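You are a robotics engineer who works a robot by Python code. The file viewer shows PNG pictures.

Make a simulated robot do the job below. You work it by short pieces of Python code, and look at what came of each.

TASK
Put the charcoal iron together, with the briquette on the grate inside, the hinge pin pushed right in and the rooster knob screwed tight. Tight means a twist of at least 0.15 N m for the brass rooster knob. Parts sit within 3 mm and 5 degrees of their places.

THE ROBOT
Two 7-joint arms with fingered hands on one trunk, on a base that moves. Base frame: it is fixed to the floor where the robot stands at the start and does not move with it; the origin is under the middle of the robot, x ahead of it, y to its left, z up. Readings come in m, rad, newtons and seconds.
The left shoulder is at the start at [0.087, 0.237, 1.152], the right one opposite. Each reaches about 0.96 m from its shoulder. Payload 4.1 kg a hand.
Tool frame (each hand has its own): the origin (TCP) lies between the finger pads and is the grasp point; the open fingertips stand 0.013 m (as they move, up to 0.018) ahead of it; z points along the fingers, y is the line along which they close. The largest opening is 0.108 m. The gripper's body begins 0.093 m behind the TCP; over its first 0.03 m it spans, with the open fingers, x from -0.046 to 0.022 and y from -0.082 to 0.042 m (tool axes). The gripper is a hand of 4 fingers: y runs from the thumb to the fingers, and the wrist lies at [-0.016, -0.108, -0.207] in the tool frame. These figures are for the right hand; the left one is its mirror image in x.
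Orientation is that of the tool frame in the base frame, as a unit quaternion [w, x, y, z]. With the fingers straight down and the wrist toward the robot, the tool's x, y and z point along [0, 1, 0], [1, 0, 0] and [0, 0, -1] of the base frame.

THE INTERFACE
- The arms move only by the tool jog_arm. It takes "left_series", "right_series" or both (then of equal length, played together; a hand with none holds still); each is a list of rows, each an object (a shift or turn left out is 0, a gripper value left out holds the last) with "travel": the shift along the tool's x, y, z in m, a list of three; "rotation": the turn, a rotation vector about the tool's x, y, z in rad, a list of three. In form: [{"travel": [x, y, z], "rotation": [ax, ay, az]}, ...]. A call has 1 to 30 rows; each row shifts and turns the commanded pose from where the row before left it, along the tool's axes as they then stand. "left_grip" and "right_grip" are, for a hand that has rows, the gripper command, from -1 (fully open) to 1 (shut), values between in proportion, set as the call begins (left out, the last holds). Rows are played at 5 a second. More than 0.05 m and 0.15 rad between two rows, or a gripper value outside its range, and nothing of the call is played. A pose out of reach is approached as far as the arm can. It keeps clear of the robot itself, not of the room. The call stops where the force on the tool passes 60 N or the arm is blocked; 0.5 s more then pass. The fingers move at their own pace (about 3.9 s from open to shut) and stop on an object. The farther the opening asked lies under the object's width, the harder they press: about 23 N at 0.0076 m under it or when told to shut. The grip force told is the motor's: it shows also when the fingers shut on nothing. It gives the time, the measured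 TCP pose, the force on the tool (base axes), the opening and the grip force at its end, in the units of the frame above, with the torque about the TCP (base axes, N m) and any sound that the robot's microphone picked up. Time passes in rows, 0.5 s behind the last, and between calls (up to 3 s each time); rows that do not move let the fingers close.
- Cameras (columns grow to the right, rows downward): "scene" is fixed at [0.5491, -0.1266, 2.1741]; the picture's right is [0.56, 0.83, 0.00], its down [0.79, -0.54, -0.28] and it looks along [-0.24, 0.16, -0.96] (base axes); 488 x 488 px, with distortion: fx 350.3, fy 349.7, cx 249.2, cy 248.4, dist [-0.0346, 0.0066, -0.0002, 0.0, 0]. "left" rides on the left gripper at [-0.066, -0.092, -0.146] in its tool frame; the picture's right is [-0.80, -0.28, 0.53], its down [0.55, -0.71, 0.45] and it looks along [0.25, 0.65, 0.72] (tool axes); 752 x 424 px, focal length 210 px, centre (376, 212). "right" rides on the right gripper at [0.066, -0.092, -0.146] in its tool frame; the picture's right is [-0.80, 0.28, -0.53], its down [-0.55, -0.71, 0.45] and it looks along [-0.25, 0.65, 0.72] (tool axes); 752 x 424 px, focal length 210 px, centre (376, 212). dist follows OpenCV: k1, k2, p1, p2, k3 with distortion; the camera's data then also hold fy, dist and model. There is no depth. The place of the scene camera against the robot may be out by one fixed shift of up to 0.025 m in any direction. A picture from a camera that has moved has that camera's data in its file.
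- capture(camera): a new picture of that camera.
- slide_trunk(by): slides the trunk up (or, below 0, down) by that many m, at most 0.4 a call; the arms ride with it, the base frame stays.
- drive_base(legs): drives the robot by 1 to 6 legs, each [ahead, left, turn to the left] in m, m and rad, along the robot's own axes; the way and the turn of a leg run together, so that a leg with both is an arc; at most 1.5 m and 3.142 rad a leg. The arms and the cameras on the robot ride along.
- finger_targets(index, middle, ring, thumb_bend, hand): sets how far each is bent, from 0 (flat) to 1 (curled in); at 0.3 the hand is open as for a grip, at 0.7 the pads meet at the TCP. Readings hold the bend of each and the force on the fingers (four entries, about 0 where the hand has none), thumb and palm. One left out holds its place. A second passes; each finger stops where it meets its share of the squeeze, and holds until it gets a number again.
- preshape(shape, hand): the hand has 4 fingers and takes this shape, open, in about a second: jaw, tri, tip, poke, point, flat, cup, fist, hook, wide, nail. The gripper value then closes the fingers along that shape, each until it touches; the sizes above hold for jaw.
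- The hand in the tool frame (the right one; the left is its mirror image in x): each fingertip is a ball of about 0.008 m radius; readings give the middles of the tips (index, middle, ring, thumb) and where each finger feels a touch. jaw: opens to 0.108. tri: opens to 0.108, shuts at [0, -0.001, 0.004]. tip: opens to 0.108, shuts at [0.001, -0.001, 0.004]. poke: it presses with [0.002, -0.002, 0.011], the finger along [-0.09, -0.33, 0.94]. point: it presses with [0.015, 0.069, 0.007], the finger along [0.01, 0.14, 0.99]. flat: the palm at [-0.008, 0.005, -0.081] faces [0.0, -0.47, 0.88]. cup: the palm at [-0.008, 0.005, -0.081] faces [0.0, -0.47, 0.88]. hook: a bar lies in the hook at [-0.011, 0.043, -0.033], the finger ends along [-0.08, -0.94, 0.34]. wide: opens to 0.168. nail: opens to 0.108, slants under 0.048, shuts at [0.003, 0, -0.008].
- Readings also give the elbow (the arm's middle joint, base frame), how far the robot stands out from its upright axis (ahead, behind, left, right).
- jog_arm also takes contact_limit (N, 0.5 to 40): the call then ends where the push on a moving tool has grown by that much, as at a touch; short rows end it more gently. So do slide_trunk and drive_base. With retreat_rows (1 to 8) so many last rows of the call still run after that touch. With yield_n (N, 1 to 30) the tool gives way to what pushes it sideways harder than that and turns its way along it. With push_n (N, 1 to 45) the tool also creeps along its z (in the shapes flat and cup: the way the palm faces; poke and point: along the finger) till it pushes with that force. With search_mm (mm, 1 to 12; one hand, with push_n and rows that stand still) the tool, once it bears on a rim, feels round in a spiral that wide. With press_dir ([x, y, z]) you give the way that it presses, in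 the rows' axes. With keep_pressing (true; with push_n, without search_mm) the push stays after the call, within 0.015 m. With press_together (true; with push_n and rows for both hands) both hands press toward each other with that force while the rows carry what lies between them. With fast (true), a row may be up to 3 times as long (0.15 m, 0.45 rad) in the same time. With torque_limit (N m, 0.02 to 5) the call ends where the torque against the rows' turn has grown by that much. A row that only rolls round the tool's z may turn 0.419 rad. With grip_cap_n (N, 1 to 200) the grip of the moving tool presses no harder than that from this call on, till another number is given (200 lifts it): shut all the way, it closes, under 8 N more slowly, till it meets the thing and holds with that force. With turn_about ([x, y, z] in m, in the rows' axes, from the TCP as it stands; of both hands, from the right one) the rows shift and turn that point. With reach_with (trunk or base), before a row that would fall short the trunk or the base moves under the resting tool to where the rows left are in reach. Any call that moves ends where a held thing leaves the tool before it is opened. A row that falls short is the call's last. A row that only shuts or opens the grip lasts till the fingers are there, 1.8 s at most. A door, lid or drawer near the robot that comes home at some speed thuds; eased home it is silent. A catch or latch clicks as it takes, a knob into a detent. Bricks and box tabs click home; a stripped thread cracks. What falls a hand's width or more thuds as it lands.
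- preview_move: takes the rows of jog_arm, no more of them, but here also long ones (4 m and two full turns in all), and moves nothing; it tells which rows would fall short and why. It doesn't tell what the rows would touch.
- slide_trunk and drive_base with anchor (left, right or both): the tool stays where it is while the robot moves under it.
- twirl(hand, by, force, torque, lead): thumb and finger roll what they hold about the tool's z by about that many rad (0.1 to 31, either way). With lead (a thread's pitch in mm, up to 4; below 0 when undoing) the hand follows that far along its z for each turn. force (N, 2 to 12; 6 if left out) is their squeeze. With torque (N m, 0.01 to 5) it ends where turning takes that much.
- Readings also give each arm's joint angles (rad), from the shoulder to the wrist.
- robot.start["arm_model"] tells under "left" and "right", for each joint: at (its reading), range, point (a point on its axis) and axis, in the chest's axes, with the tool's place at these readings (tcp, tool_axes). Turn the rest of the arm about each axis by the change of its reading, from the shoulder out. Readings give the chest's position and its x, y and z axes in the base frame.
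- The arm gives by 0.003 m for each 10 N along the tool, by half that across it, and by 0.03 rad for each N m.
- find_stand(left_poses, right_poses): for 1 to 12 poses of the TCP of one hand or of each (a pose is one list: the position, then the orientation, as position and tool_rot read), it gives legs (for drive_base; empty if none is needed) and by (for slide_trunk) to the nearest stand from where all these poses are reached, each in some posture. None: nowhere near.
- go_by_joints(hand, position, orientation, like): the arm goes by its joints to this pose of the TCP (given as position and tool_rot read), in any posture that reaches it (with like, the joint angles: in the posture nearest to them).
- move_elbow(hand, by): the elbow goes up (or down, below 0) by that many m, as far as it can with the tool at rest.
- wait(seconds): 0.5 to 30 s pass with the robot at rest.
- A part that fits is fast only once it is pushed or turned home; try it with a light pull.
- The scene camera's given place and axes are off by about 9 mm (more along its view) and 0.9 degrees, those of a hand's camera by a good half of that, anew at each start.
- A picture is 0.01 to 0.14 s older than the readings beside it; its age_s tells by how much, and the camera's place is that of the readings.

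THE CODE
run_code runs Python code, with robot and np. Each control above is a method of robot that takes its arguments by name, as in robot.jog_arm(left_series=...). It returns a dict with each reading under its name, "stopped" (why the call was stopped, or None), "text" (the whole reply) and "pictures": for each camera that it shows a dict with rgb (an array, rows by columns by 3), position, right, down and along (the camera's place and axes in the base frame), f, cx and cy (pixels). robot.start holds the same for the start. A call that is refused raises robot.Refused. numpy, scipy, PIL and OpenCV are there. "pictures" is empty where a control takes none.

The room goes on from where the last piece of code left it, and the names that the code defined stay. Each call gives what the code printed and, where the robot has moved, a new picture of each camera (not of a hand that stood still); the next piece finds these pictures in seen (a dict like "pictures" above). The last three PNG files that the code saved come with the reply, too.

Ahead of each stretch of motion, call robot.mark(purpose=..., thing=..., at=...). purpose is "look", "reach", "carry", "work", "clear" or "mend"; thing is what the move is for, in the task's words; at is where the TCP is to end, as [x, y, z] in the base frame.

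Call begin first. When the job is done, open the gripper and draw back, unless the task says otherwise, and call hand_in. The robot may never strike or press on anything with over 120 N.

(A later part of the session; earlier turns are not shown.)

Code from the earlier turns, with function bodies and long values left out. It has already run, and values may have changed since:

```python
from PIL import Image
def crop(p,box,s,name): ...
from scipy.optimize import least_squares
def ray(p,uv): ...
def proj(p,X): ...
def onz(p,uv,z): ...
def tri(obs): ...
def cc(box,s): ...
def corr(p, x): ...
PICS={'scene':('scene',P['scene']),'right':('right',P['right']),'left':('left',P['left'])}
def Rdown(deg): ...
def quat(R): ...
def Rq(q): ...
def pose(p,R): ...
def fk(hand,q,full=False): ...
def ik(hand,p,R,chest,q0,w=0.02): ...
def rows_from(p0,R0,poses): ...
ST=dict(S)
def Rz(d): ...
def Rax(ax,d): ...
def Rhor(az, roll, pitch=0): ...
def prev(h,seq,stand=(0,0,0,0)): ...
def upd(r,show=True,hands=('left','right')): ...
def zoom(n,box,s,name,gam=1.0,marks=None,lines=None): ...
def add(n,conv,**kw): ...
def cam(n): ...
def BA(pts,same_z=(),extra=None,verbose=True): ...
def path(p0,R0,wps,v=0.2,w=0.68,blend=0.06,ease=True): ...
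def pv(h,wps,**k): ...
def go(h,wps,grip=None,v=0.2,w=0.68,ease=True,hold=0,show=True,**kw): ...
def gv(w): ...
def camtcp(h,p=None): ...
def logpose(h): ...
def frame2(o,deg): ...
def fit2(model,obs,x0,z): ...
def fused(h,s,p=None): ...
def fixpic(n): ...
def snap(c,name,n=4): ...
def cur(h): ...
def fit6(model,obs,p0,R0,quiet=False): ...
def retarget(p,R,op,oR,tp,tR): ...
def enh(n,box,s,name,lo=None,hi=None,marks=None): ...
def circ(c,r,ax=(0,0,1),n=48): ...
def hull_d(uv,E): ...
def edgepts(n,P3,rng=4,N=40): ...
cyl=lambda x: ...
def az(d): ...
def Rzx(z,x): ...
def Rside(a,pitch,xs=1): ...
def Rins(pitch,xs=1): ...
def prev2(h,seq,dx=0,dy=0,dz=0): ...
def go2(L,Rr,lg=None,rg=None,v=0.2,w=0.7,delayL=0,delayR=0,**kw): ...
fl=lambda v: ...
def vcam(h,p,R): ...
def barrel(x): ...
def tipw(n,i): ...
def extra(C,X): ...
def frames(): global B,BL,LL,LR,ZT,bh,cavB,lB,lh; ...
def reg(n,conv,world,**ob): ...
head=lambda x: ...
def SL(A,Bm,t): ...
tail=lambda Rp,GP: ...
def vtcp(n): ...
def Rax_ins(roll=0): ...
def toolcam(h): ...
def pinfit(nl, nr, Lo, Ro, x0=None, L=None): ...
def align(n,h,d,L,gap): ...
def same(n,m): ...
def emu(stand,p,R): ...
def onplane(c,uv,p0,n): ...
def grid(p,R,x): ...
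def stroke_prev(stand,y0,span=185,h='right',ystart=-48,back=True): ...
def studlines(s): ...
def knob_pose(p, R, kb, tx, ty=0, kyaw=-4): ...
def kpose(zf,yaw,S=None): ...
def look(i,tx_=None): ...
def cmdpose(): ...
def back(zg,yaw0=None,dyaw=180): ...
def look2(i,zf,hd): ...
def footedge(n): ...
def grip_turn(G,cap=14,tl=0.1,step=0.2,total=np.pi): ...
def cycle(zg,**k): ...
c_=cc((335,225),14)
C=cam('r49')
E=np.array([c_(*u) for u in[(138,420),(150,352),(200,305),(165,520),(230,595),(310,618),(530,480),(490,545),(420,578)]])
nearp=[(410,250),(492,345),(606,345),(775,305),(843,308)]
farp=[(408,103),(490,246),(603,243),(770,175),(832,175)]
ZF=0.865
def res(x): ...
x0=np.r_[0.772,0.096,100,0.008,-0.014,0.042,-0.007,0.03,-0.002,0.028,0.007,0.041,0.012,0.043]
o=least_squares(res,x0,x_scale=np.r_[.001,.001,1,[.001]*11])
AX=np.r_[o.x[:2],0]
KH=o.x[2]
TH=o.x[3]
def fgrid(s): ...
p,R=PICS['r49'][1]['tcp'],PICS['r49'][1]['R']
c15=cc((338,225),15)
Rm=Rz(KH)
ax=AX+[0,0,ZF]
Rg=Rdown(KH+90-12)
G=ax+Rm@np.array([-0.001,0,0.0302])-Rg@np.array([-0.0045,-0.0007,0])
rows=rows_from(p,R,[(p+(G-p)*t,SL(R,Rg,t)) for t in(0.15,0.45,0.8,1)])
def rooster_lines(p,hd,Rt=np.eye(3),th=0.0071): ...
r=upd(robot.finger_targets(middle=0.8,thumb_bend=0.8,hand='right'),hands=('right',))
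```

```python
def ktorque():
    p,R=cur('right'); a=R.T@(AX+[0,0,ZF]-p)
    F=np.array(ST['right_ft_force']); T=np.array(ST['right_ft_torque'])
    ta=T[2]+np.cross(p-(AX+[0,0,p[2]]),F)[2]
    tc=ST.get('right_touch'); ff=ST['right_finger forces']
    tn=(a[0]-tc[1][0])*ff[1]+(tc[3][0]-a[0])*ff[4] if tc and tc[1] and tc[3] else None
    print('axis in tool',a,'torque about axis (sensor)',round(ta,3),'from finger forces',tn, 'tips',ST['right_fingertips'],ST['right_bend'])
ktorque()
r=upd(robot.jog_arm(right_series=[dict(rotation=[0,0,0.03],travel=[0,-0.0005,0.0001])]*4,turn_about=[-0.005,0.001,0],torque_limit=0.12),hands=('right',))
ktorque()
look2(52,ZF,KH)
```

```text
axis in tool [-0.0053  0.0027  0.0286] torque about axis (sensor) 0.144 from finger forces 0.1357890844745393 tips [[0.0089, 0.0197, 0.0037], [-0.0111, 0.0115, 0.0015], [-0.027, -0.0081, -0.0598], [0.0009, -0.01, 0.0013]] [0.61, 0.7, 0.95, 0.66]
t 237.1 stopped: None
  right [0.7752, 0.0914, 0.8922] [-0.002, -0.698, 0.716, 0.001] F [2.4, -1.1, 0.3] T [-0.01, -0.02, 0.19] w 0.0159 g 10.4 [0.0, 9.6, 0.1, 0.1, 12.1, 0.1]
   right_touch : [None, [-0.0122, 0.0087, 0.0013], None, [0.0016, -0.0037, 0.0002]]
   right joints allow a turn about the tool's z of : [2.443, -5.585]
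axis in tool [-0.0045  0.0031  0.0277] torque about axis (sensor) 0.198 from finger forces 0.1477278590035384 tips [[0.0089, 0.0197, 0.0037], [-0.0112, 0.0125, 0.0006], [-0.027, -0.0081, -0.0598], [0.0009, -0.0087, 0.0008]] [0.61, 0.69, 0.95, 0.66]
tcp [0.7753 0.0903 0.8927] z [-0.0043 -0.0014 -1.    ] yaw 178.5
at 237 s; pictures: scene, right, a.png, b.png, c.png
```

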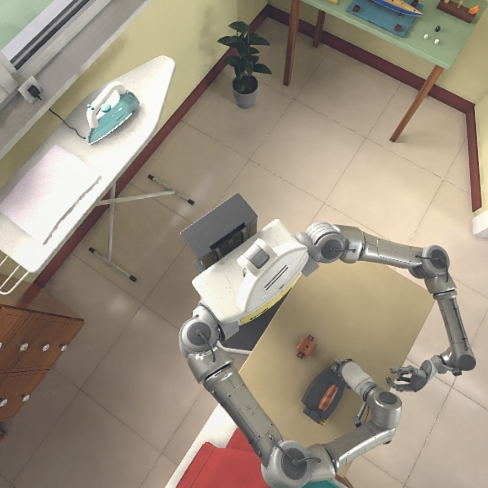

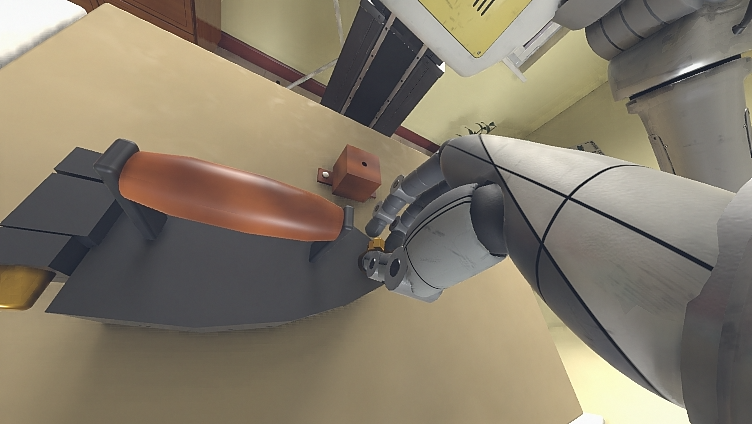

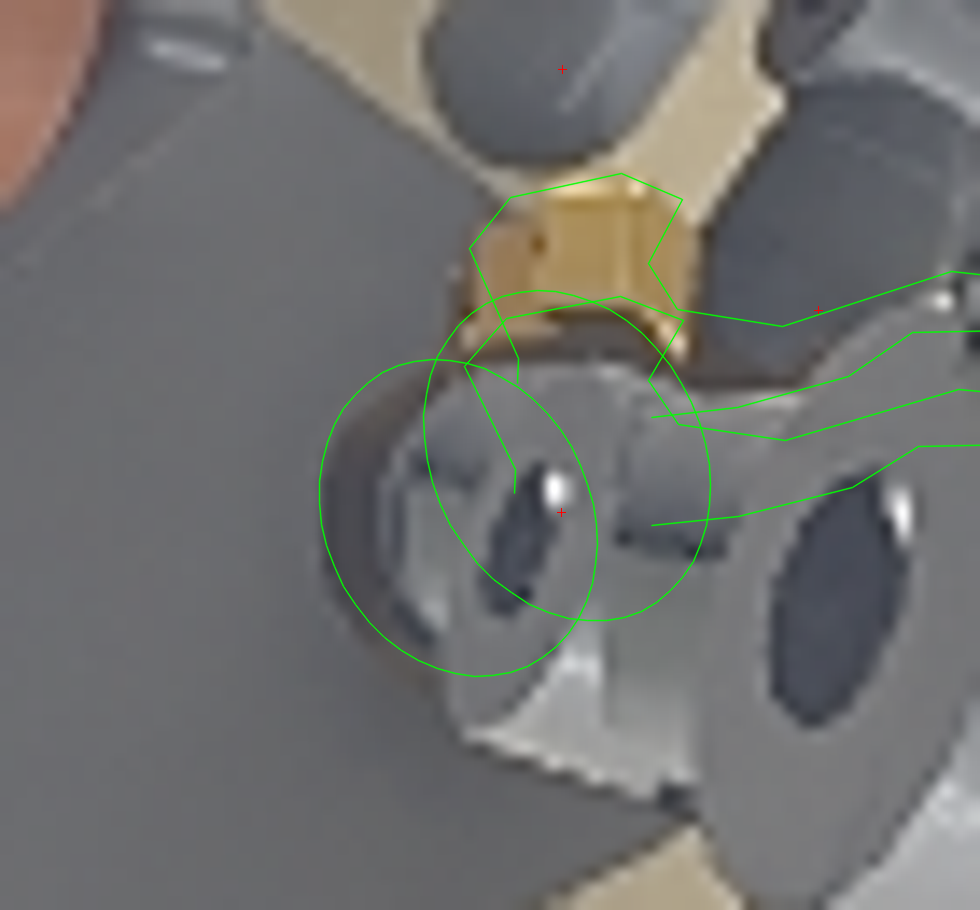

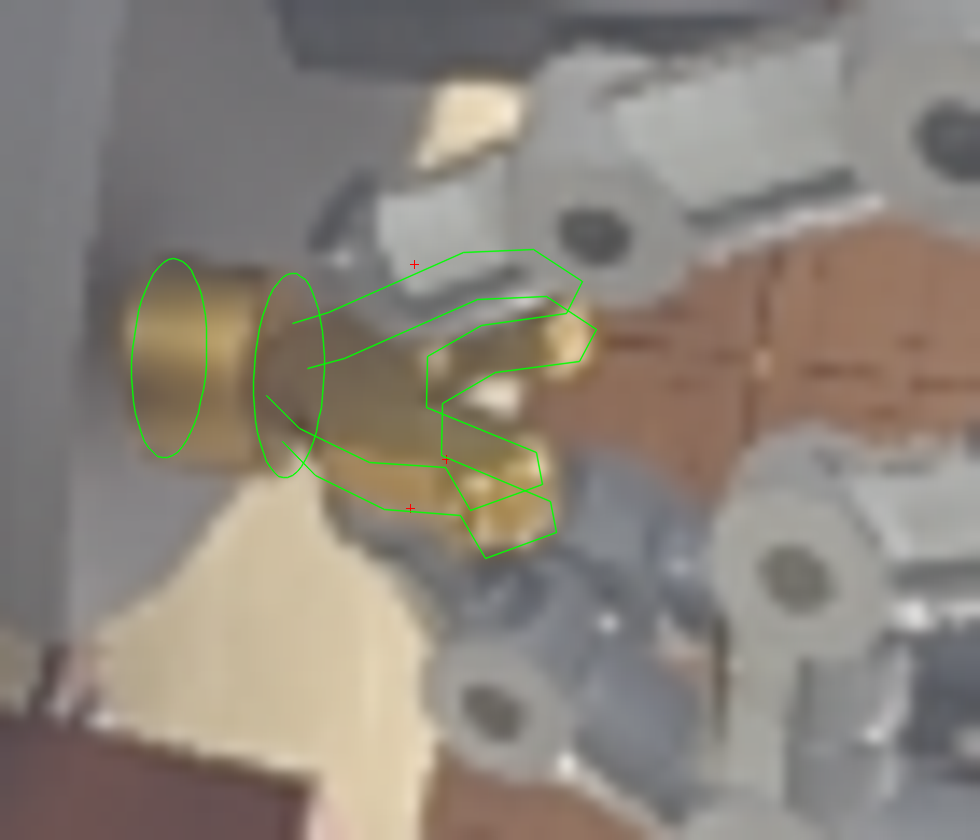

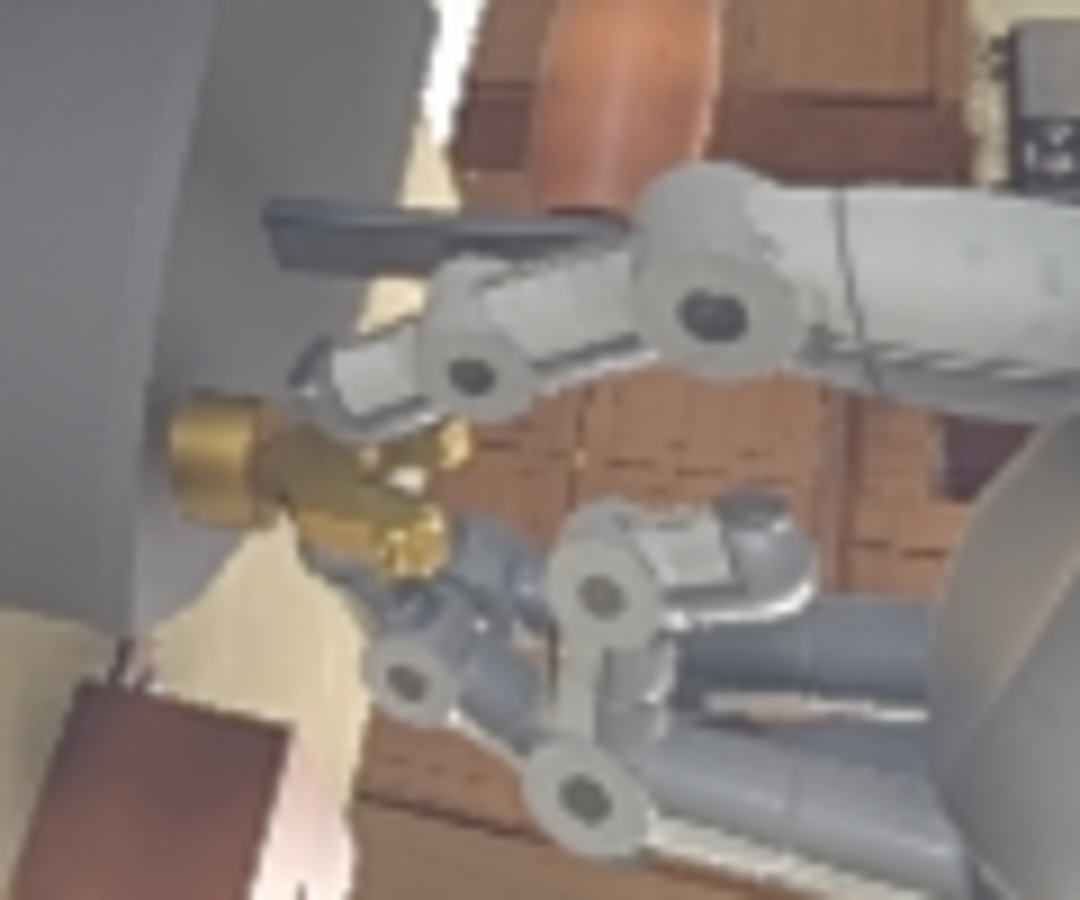

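```python
r=upd(robot.jog_arm(right_series=[dict(rotation=[0,0,0.03],travel=[0,-0.0003,0.0002])]*4,turn_about=[-0.005,0.002,0],torque_limit=0.09,grip_cap_n=20),hands=('right',))
ktorque()
look2(53,ZF,KH-6)
```

```text
t 238.1 stopped: None
  right [0.7752, 0.091, 0.8923] [-0.004, -0.654, 0.756, 0.001] F [0.0, 3.1, -0.3] T [0.05, 0.0, 0.2] w 0.0156 g 12.1 [0.1, 11.3, 0.0, 0.0, 12.2, 0.1]
   right_touch : [None, [-0.0127, 0.0097, 0.0013], None, [0.0031, -0.0027, 0.0012]]
   right joints allow a turn about the tool's z of : [2.269, -5.76]
axis in tool [-0.0046  0.004   0.0276] torque about axis (sensor) 0.211 from finger forces 0.18548085218183874 tips [[0.0089, 0.0197, 0.0037], [-0.0104, 0.0141, 0.0016], [-0.027, -0.0081, -0.0598], [0.0009, -0.0087, 0.0008]] [0.61, 0.68, 0.95, 0.66]
tcp [0.7758 0.0898 0.8926] z [-0.0074 -0.0037 -1.    ] yaw 171.7
at 238 s; pictures: scene, right, a.png, b.png, c.png
```

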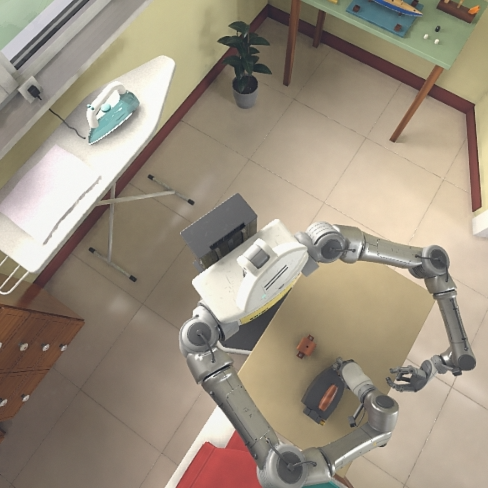

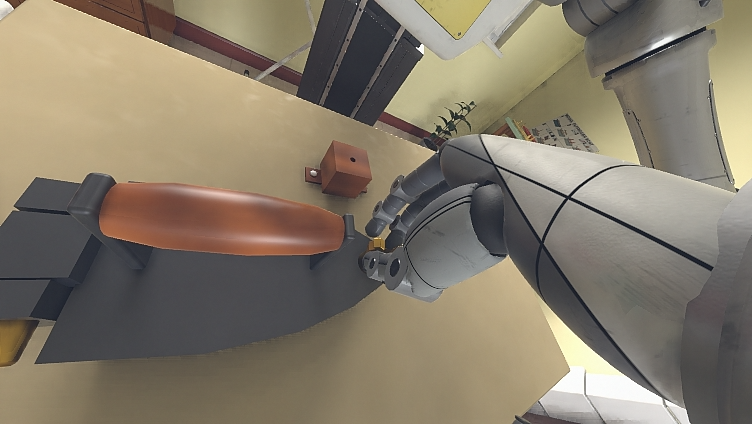

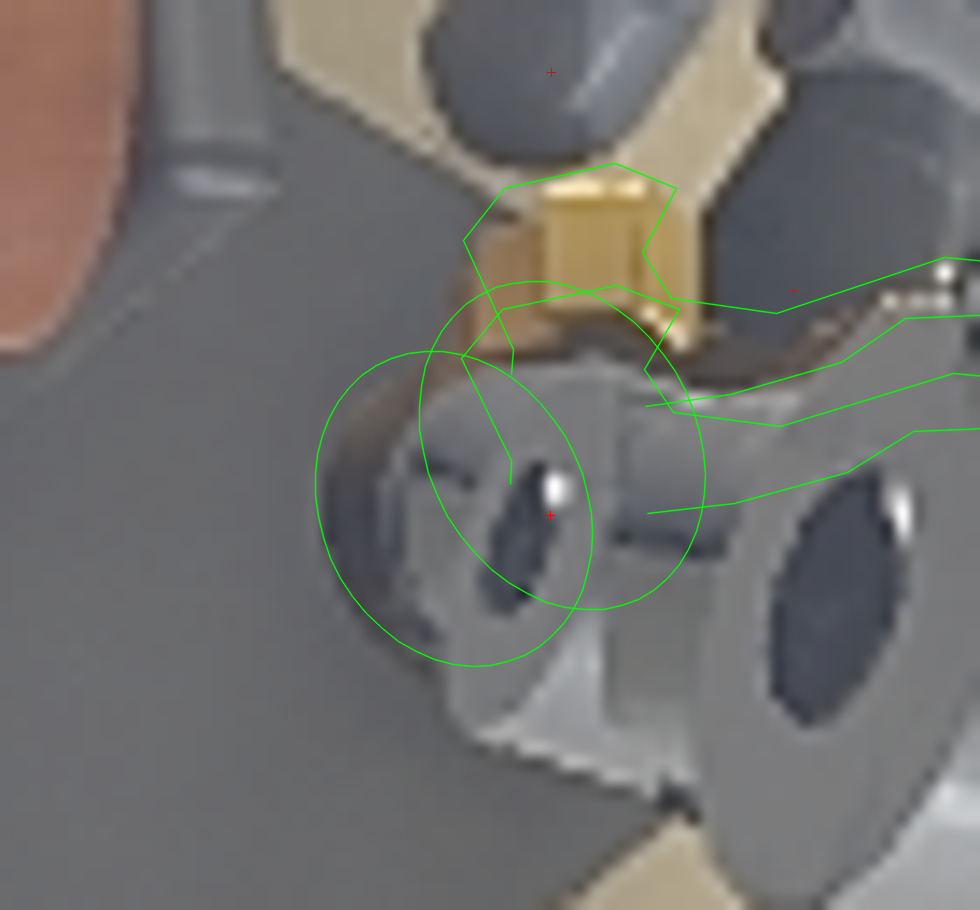

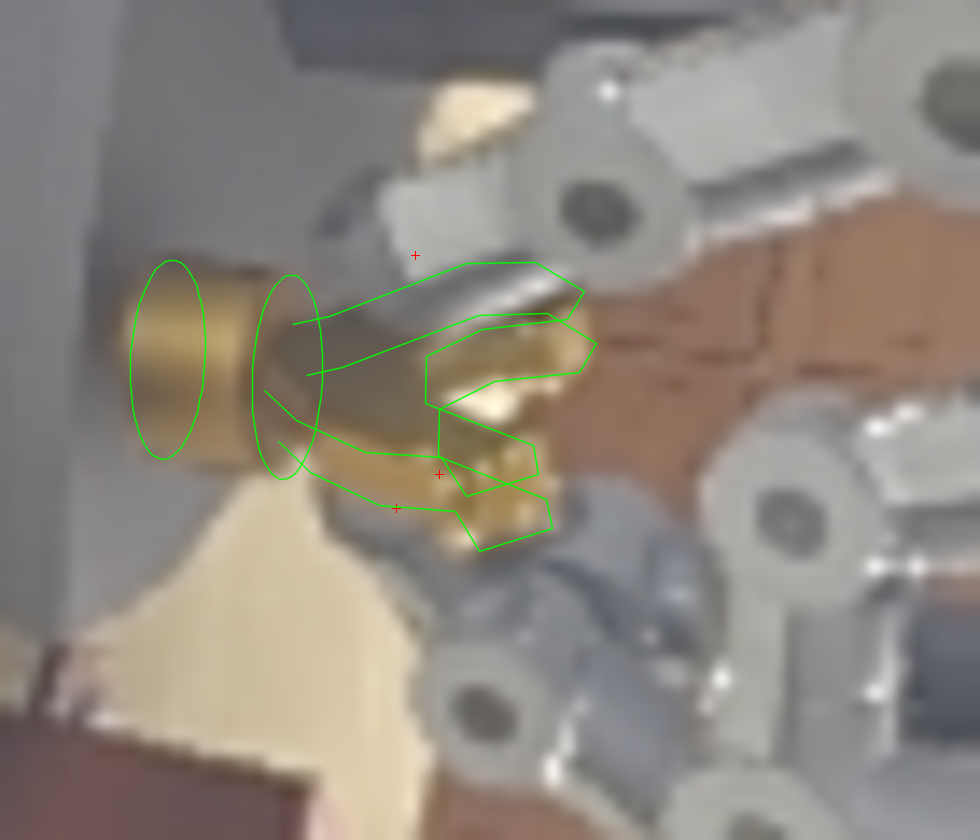

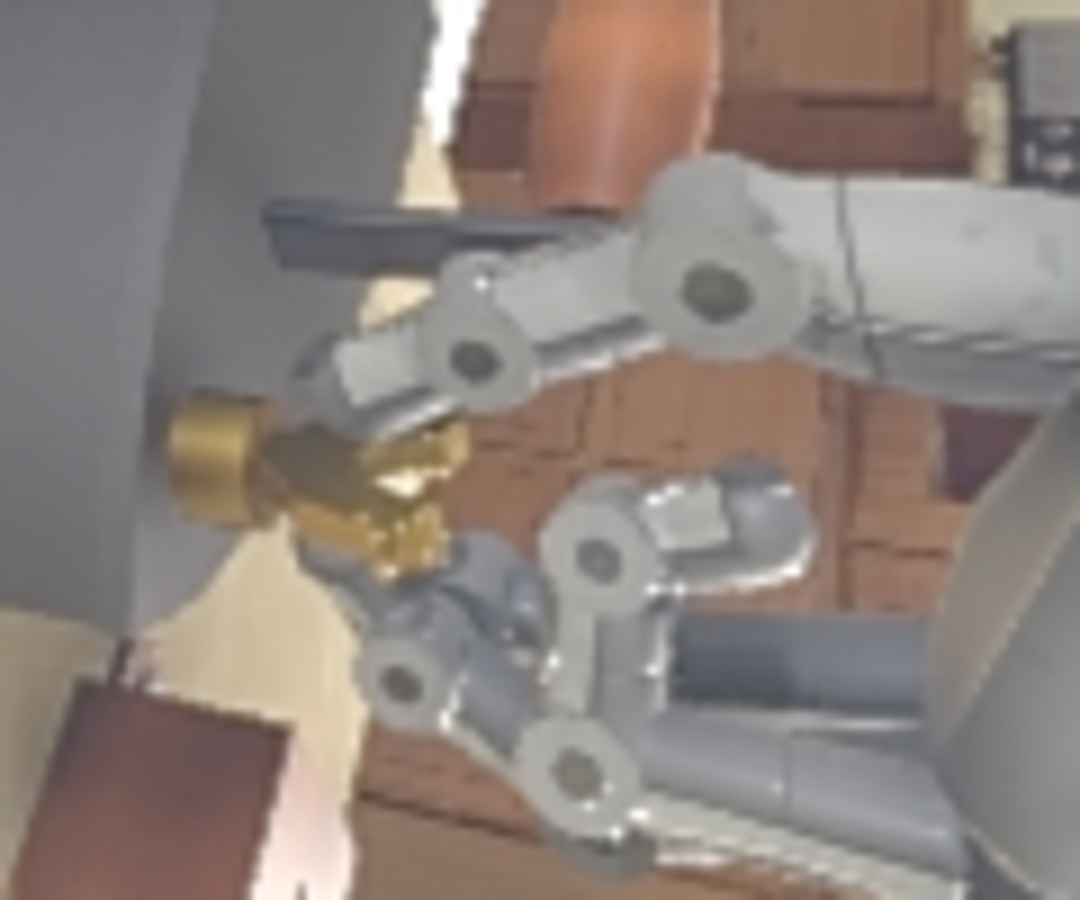

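```python
r=upd(robot.finger_targets(thumb_bend=0.8,hand='right'),hands=('right',))
ktorque()
if ST['right_ft_torque'][2]>0.12 and ST['right_ft_torque'][2]<0.27:
    r=upd(robot.jog_arm(right_series=[dict(rotation=[0,0,0.03],travel=[0,-0.0003,0.0001])]*4,turn_about=[-0.005,0.003,0],torque_limit=0.08),hands=('right',))
    ktorque()
look2(54,ZF,KH-12)
```

```text
t 239.0 stopped: None
  right [0.7769, 0.0896, 0.8941] [-0.004, -0.654, 0.757, 0.001] F [0.6, 1.8, 2.9] T [-0.01, -0.03, 0.25] w 0.0151 g 11.2 [0.1, 10.6, 0.1, 0.0, 12.5, 0.0]
   left_mean force : [-0.12, 0.18, 0.03]
   right_mean force : [1.38, 1.44, 1.33]
   right_touch : [None, [-0.0125, 0.0086, 0.0012], None, [0.0026, -0.0025, 0.002]]
axis in tool [-0.0048  0.0045  0.029 ] torque about axis (sensor) 0.26 from finger forces 0.1740497357899553 tips [[0.0089, 0.0197, 0.0037], [-0.0094, 0.0138, 0.0016], [-0.027, -0.0081, -0.0598], [0.0008, -0.0084, 0.0023]] [0.61, 0.67, 0.95, 0.67]
t 240.1 stopped: None
  right [0.7764, 0.0893, 0.8939] [-0.003, -0.607, 0.795, -0.001] F [1.3, 1.9, 3.9] T [0.01, -0.02, 0.28] w 0.0156 g 13.1 [0.0, 12.6, 0.1, 0.1, 13.7, 0.0]
   right_touch : [None, [-0.0125, 0.01, 0.0021], None, [0.004, -0.0038, 0.0026]]
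   right joints allow a turn about the tool's z of : [2.269, -5.934]
axis in tool [-0.0048  0.005   0.0288] torque about axis (sensor) 0.295 from finger forces 0.2176323843912082 tips [[0.0089, 0.0197, 0.0037], [-0.01, 0.0151, 0.0016], [-0.027, -0.0081, -0.0598], [0.0008, -0.0084, 0.0023]] [0.61, 0.67, 0.95, 0.67]
tcp [0.7759 0.089  0.8938] z [-0.0036 -0.0052 -1.    ] yaw 164.7
at 240 s; pictures: scene, right, a.png, b.png, c.png
```

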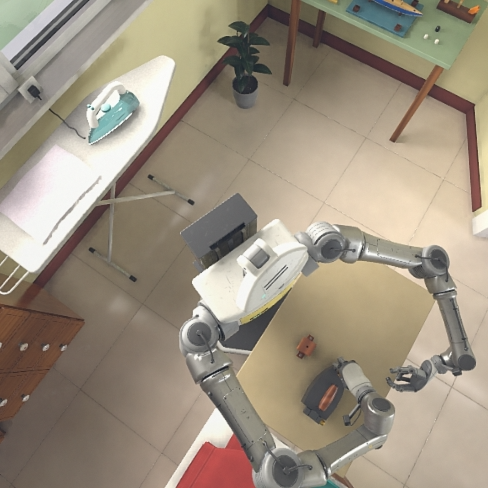

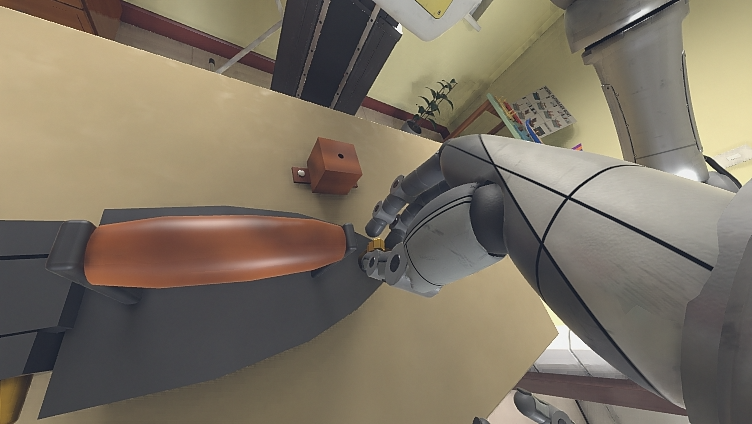

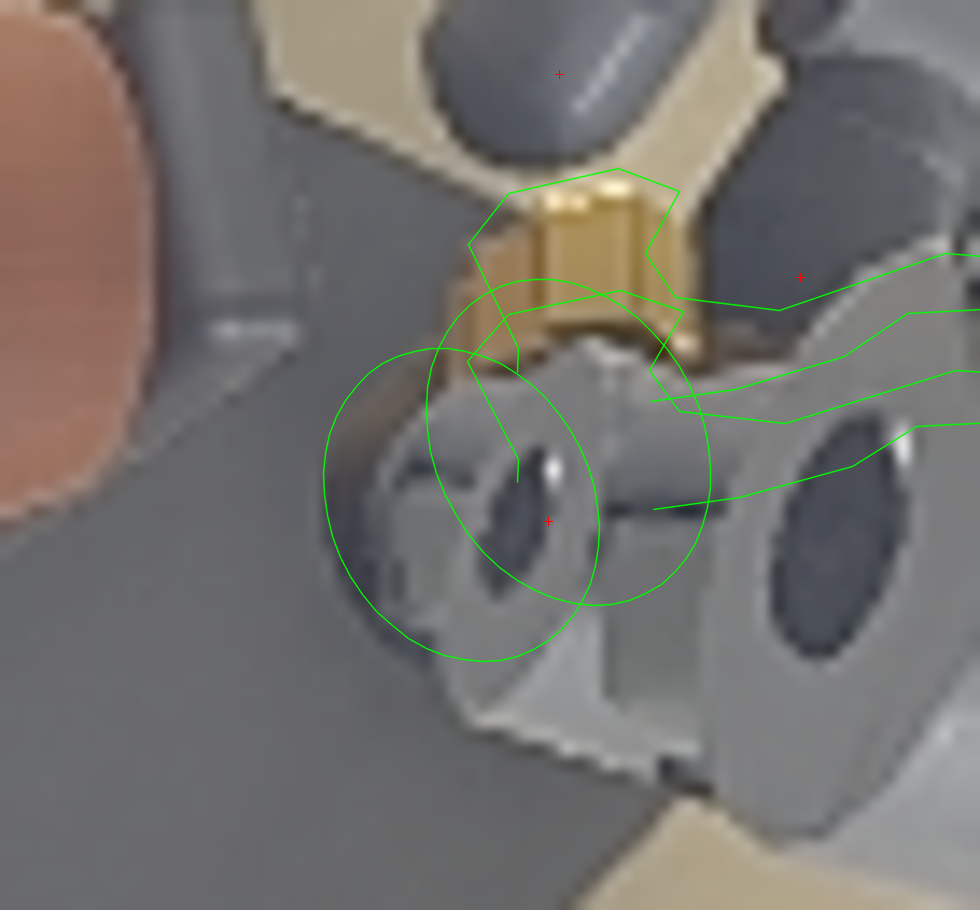

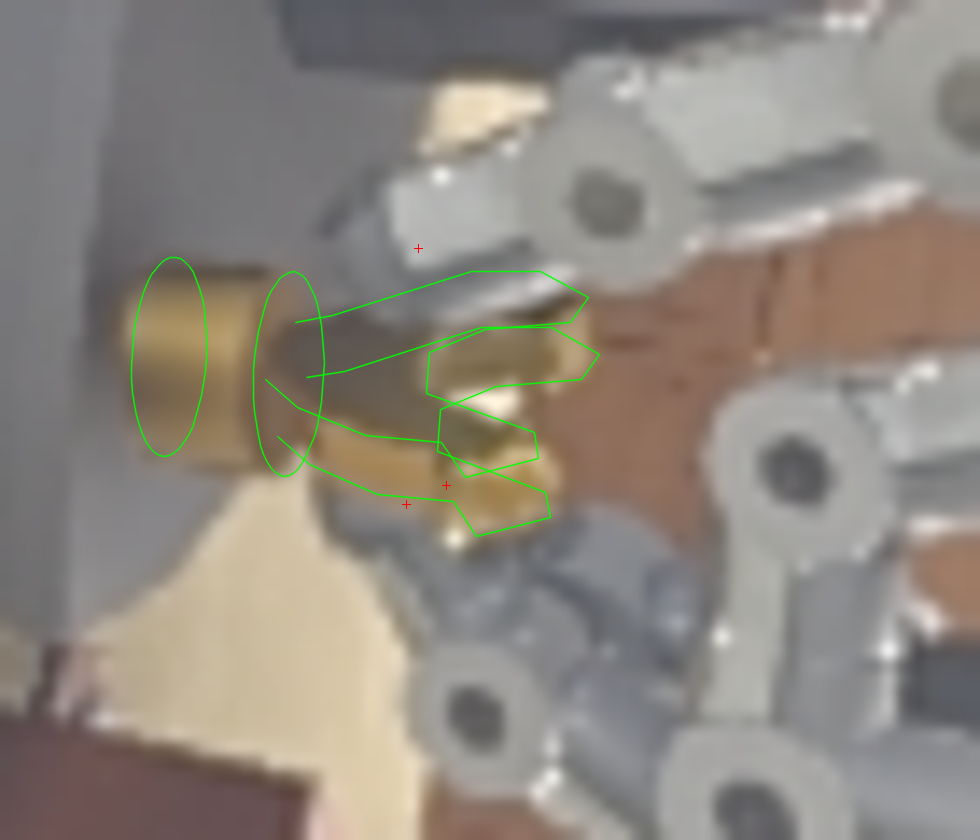

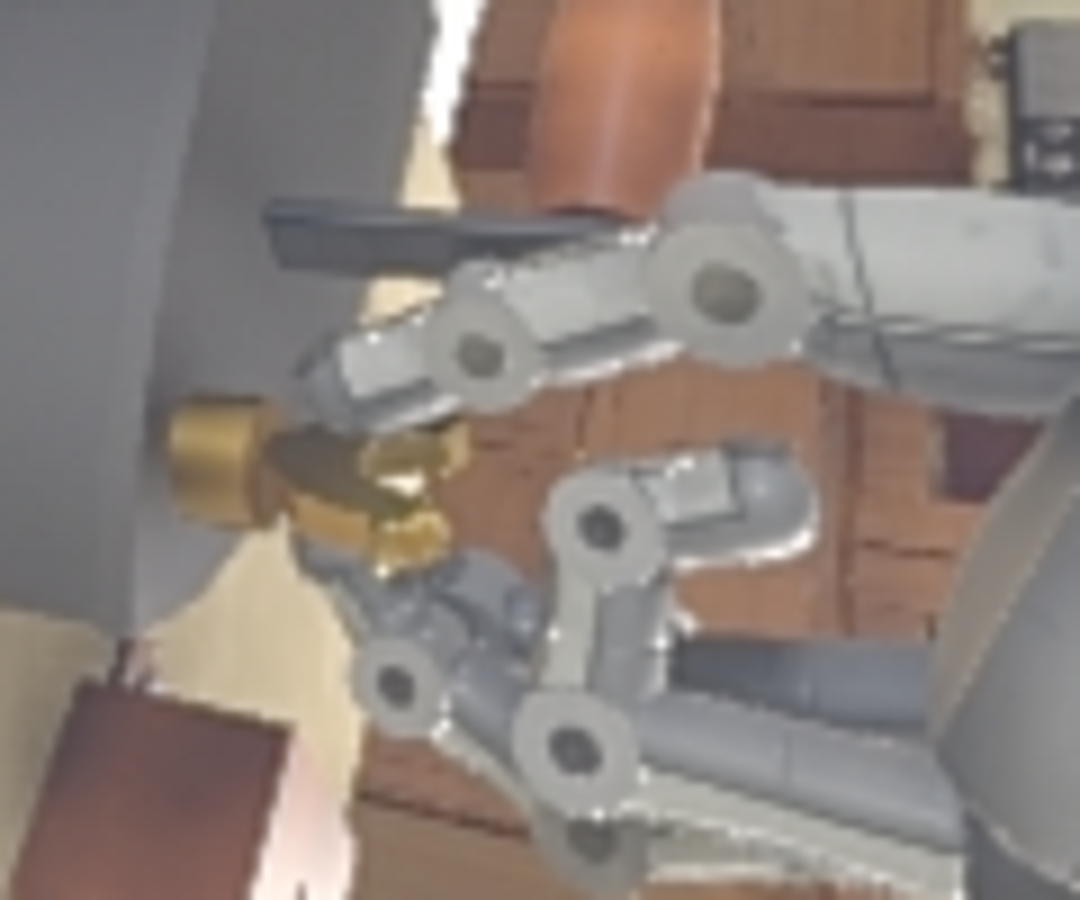

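```python
p,R=cur('right'); T=np.array([0.745,0.03,1.05])
wps=[(p+[0,0,0.07],R),(T,Rdown(195))]
if pv('right',wps):
    robot.mark(purpose='clear',thing='rooster knob',at=fl(T))
    rows=[{}]*3+rows_from(p,R,path(p,R,wps,v=0.15))
    r=upd(robot.jog_arm(right_series=rows,right_grip=gv(0.045)))
    print([l for l in r['text'].split('\n') if 'sound' in l or 'heard' in l])
    snap('right','r55',n=8); snap('left','l65',n=8); snap('scene','s10',n=8)
    Image.fromarray(PICS['r55'][1]['rgb']).resize((1504,848),Image.BICUBIC).save('a.png')
    zoom('l65',(370,180,500,315),8,'b.png',gam=0.7)
    zoom('s10',(280,340,380,440),9,'c.png',gam=0.8)
```

```text
8 rows: every row is in reach
t 244.0 stopped: None
  left [0.8848, 0.2302, 0.8845] [-0.069, -0.541, -0.468, 0.695] F [-0.2, -0.2, -0.1] T [0.03, 0.0, 0.03] w 0.0251 g 0.0 [0.1, 0.0, 0.0, 0.1, 0.0, 0.1]
  right [0.7437, 0.0297, 1.0509] [0.002, 0.791, -0.612, 0.001] F [1.0, -0.4, -0.2] T [0.03, 0.01, 0.02] w 0.0458 g 0.0 [0.1, 0.1, 0.0, 0.0, 0.0, 0.0]
   right joints allow a turn about the tool's z of : [2.443, -4.189]
[]
at 244 s; pictures: scene, right, a.png, b.png, c.png
```

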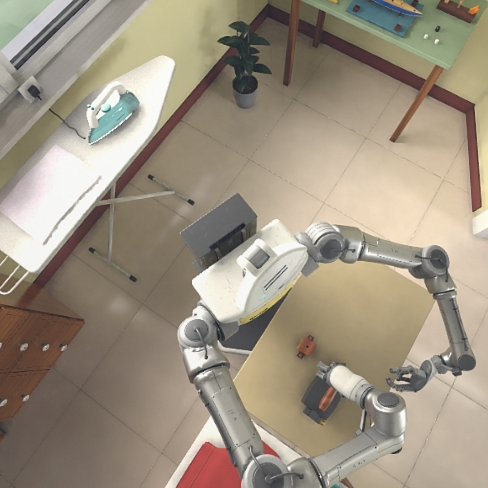

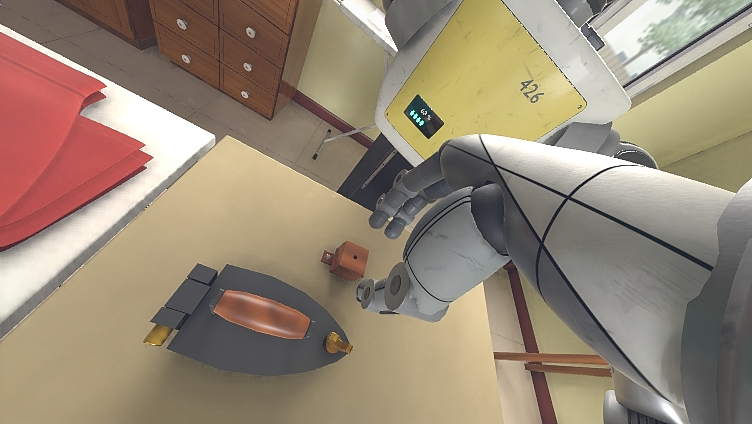

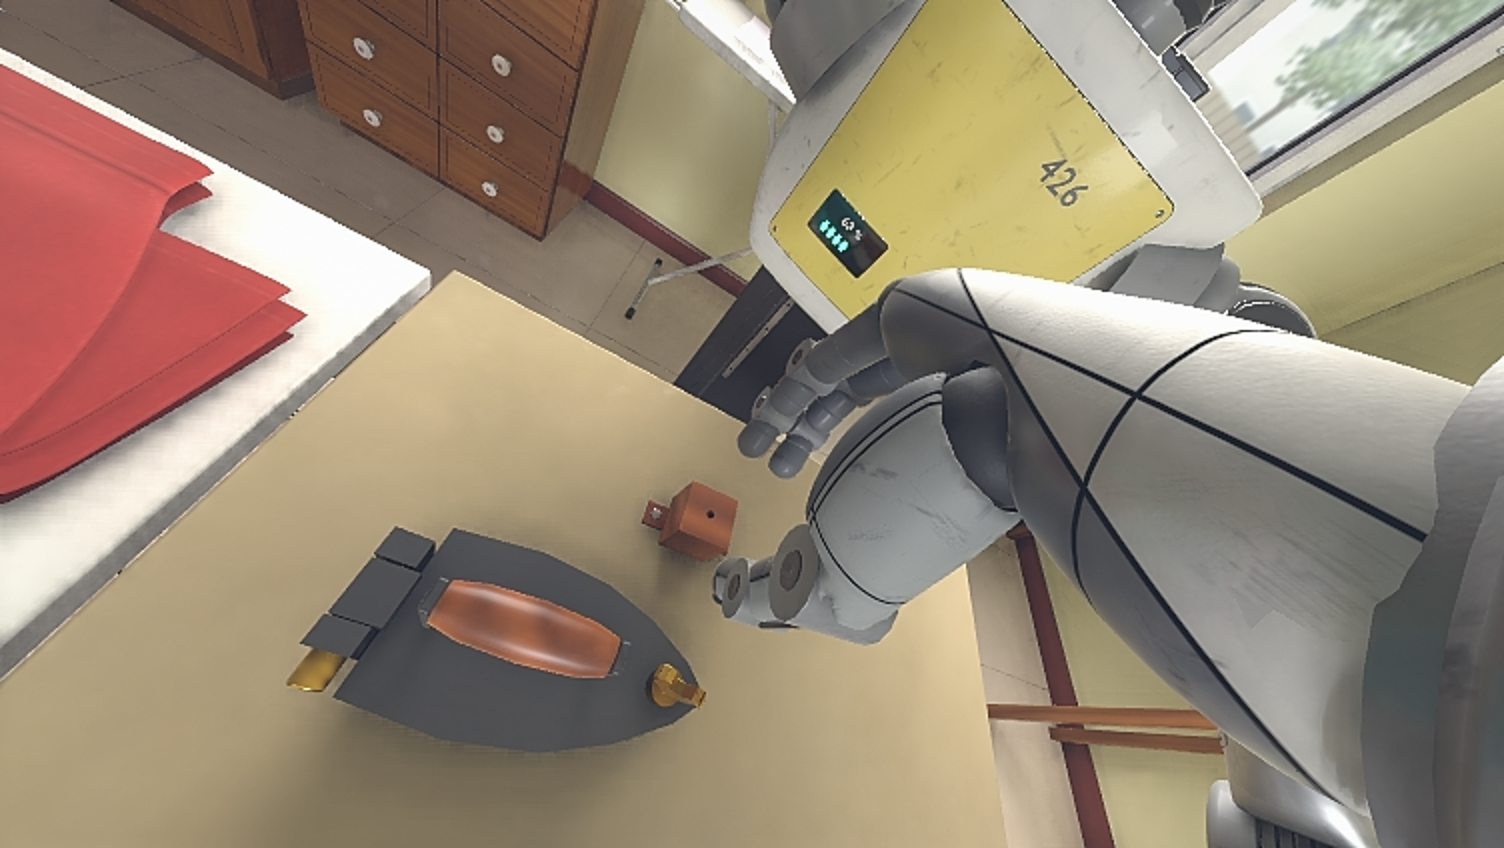

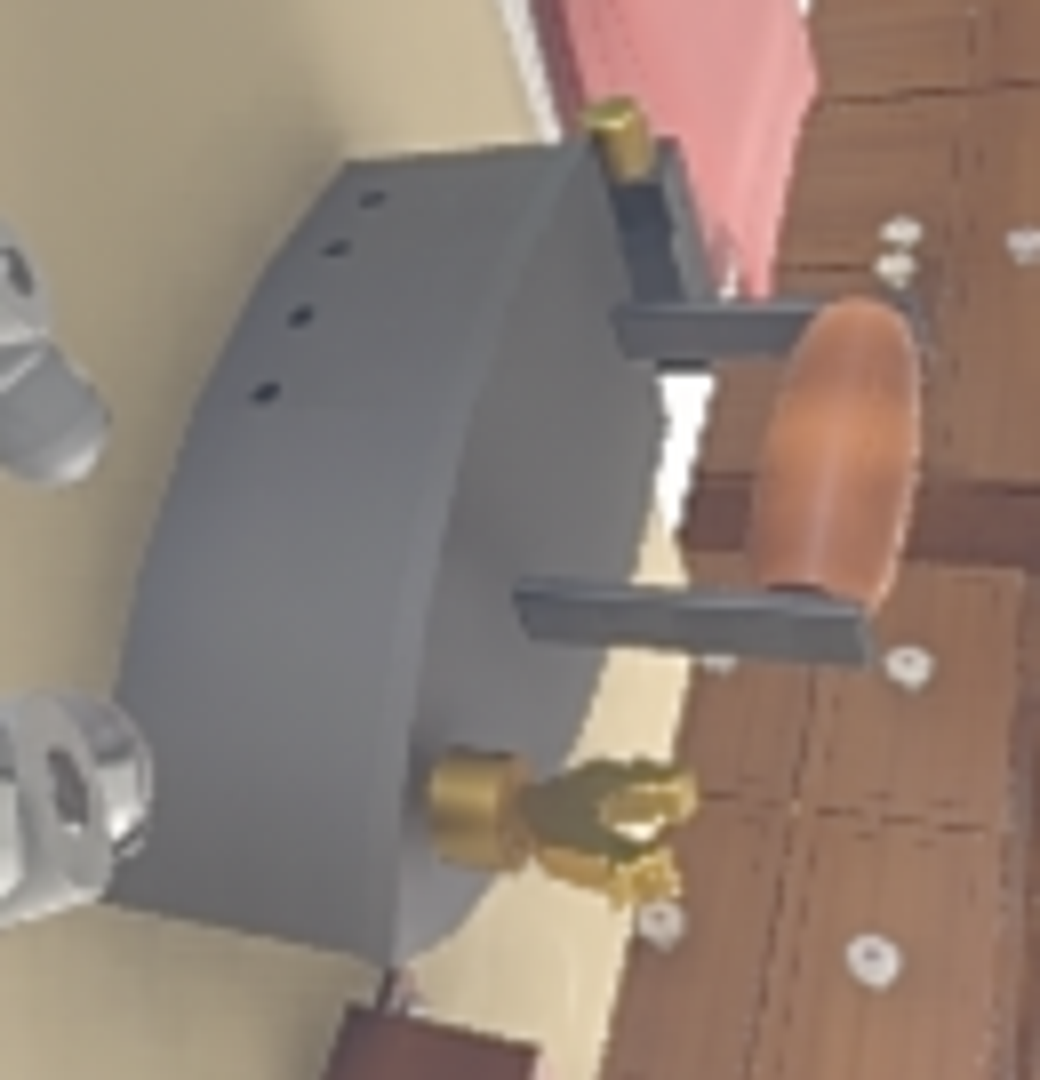

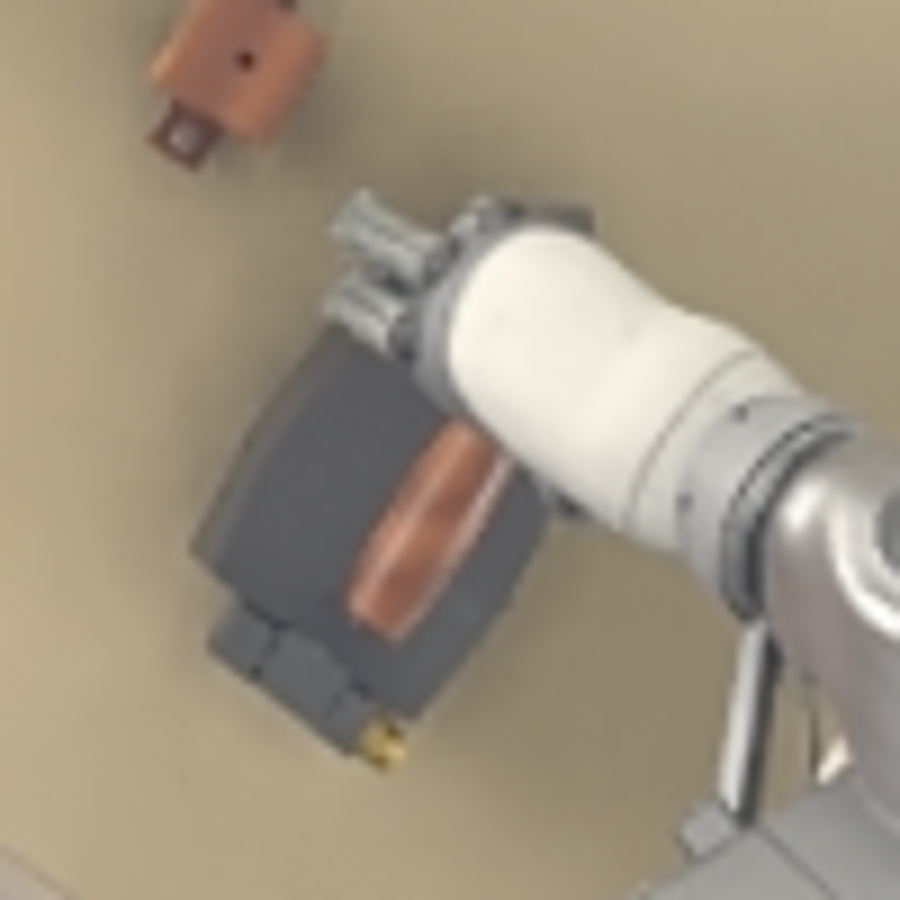

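```python
zoom('r55',(135,255,240,360),9,'a.png',gam=0.7)
zoom('r55',(315,322,365,362),20,'b.png',gam=0.7,lines=rooster_lines(AX+[0,0,ZF],KH-12))
zoom('r41',(268,90,328,135),16,'c.png',gam=0.7)
print(cam('r55')['position'],cam('r41')['position'])
```

```text
[ 0.8441 -0.0076  1.1841] [0.8616 0.1635 1.0307]
at 244 s; pictures: a.png, b.png, c.png
```

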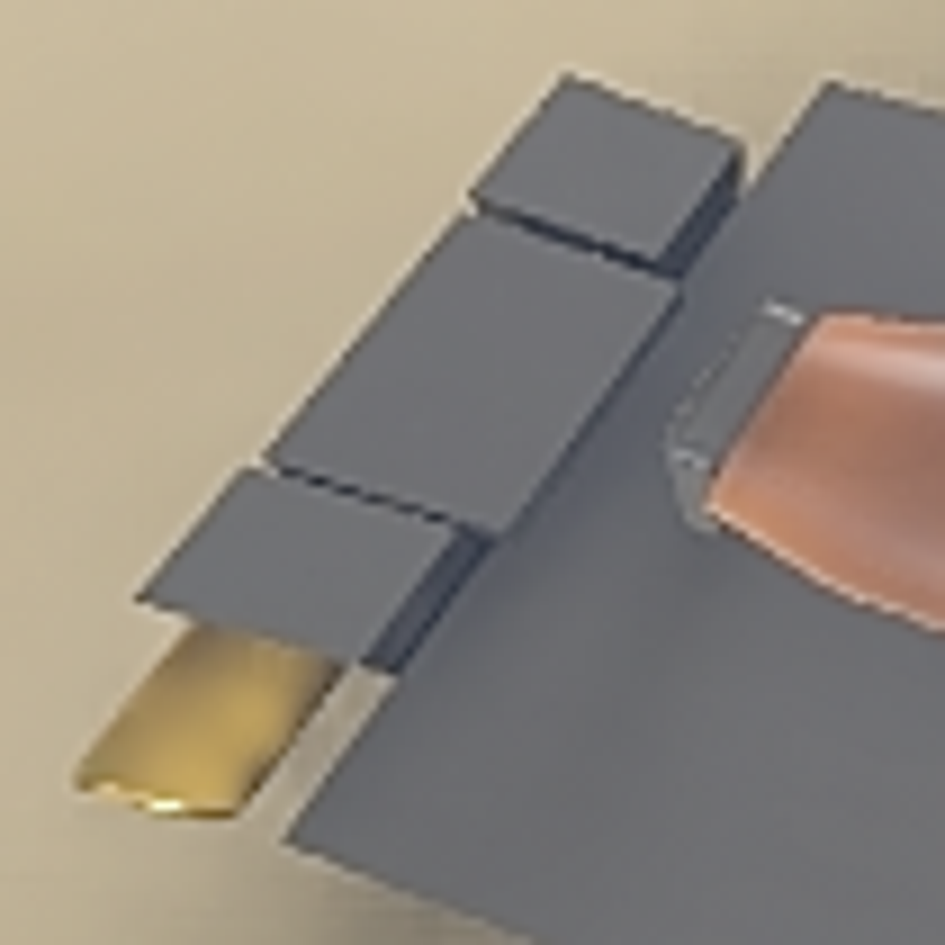

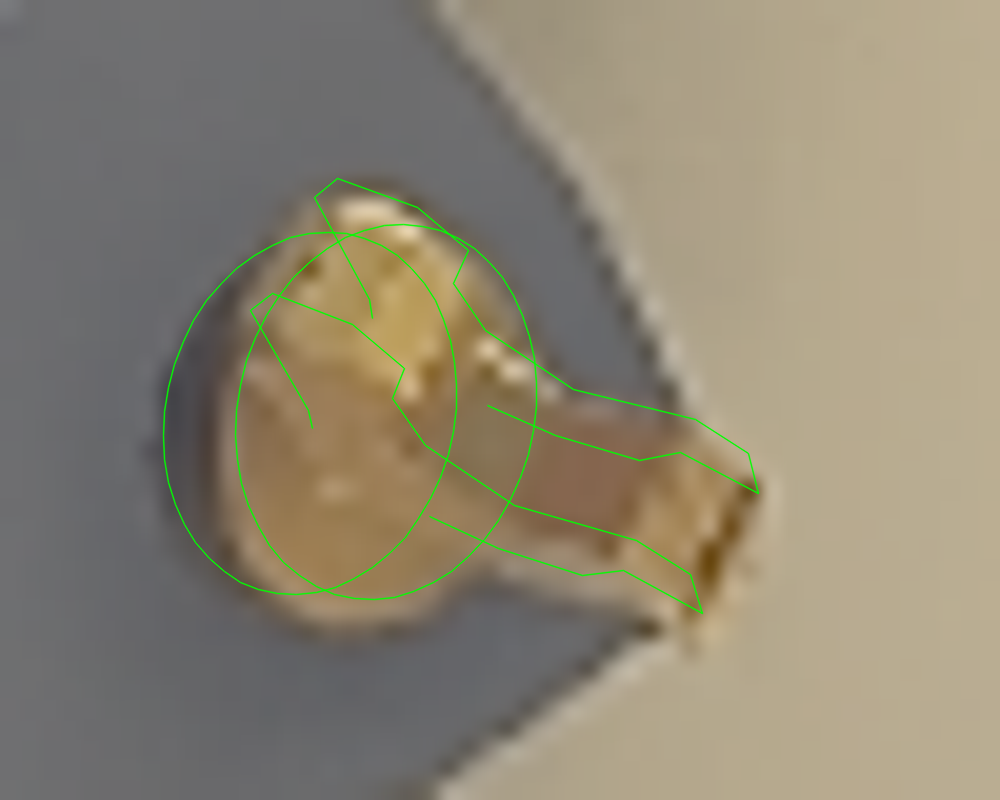

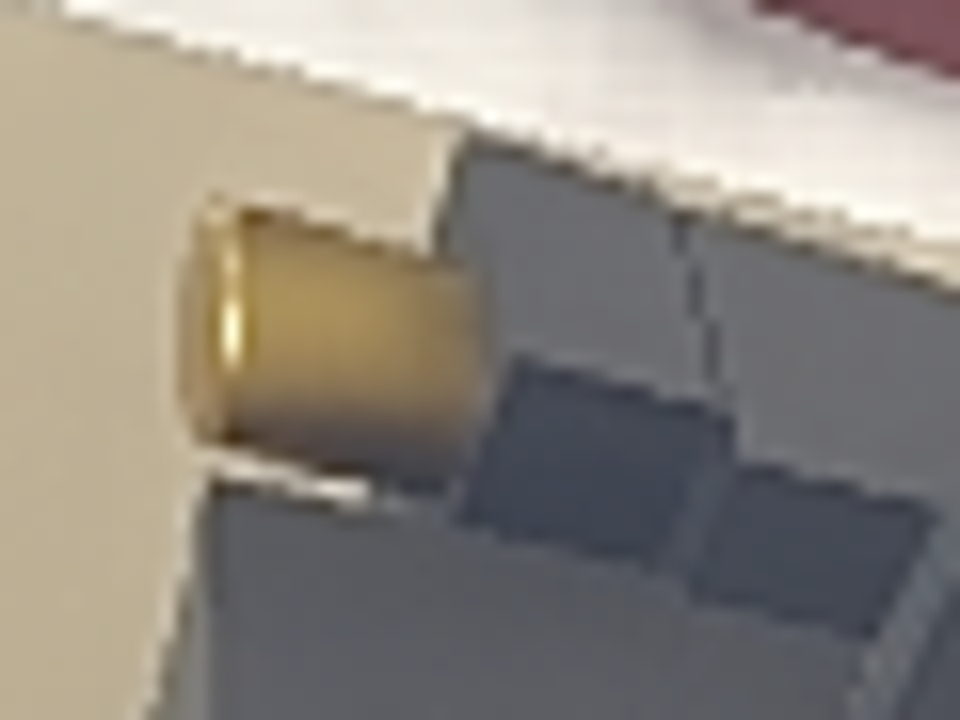

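Request:
hand_in()

```text
Handed in.
```

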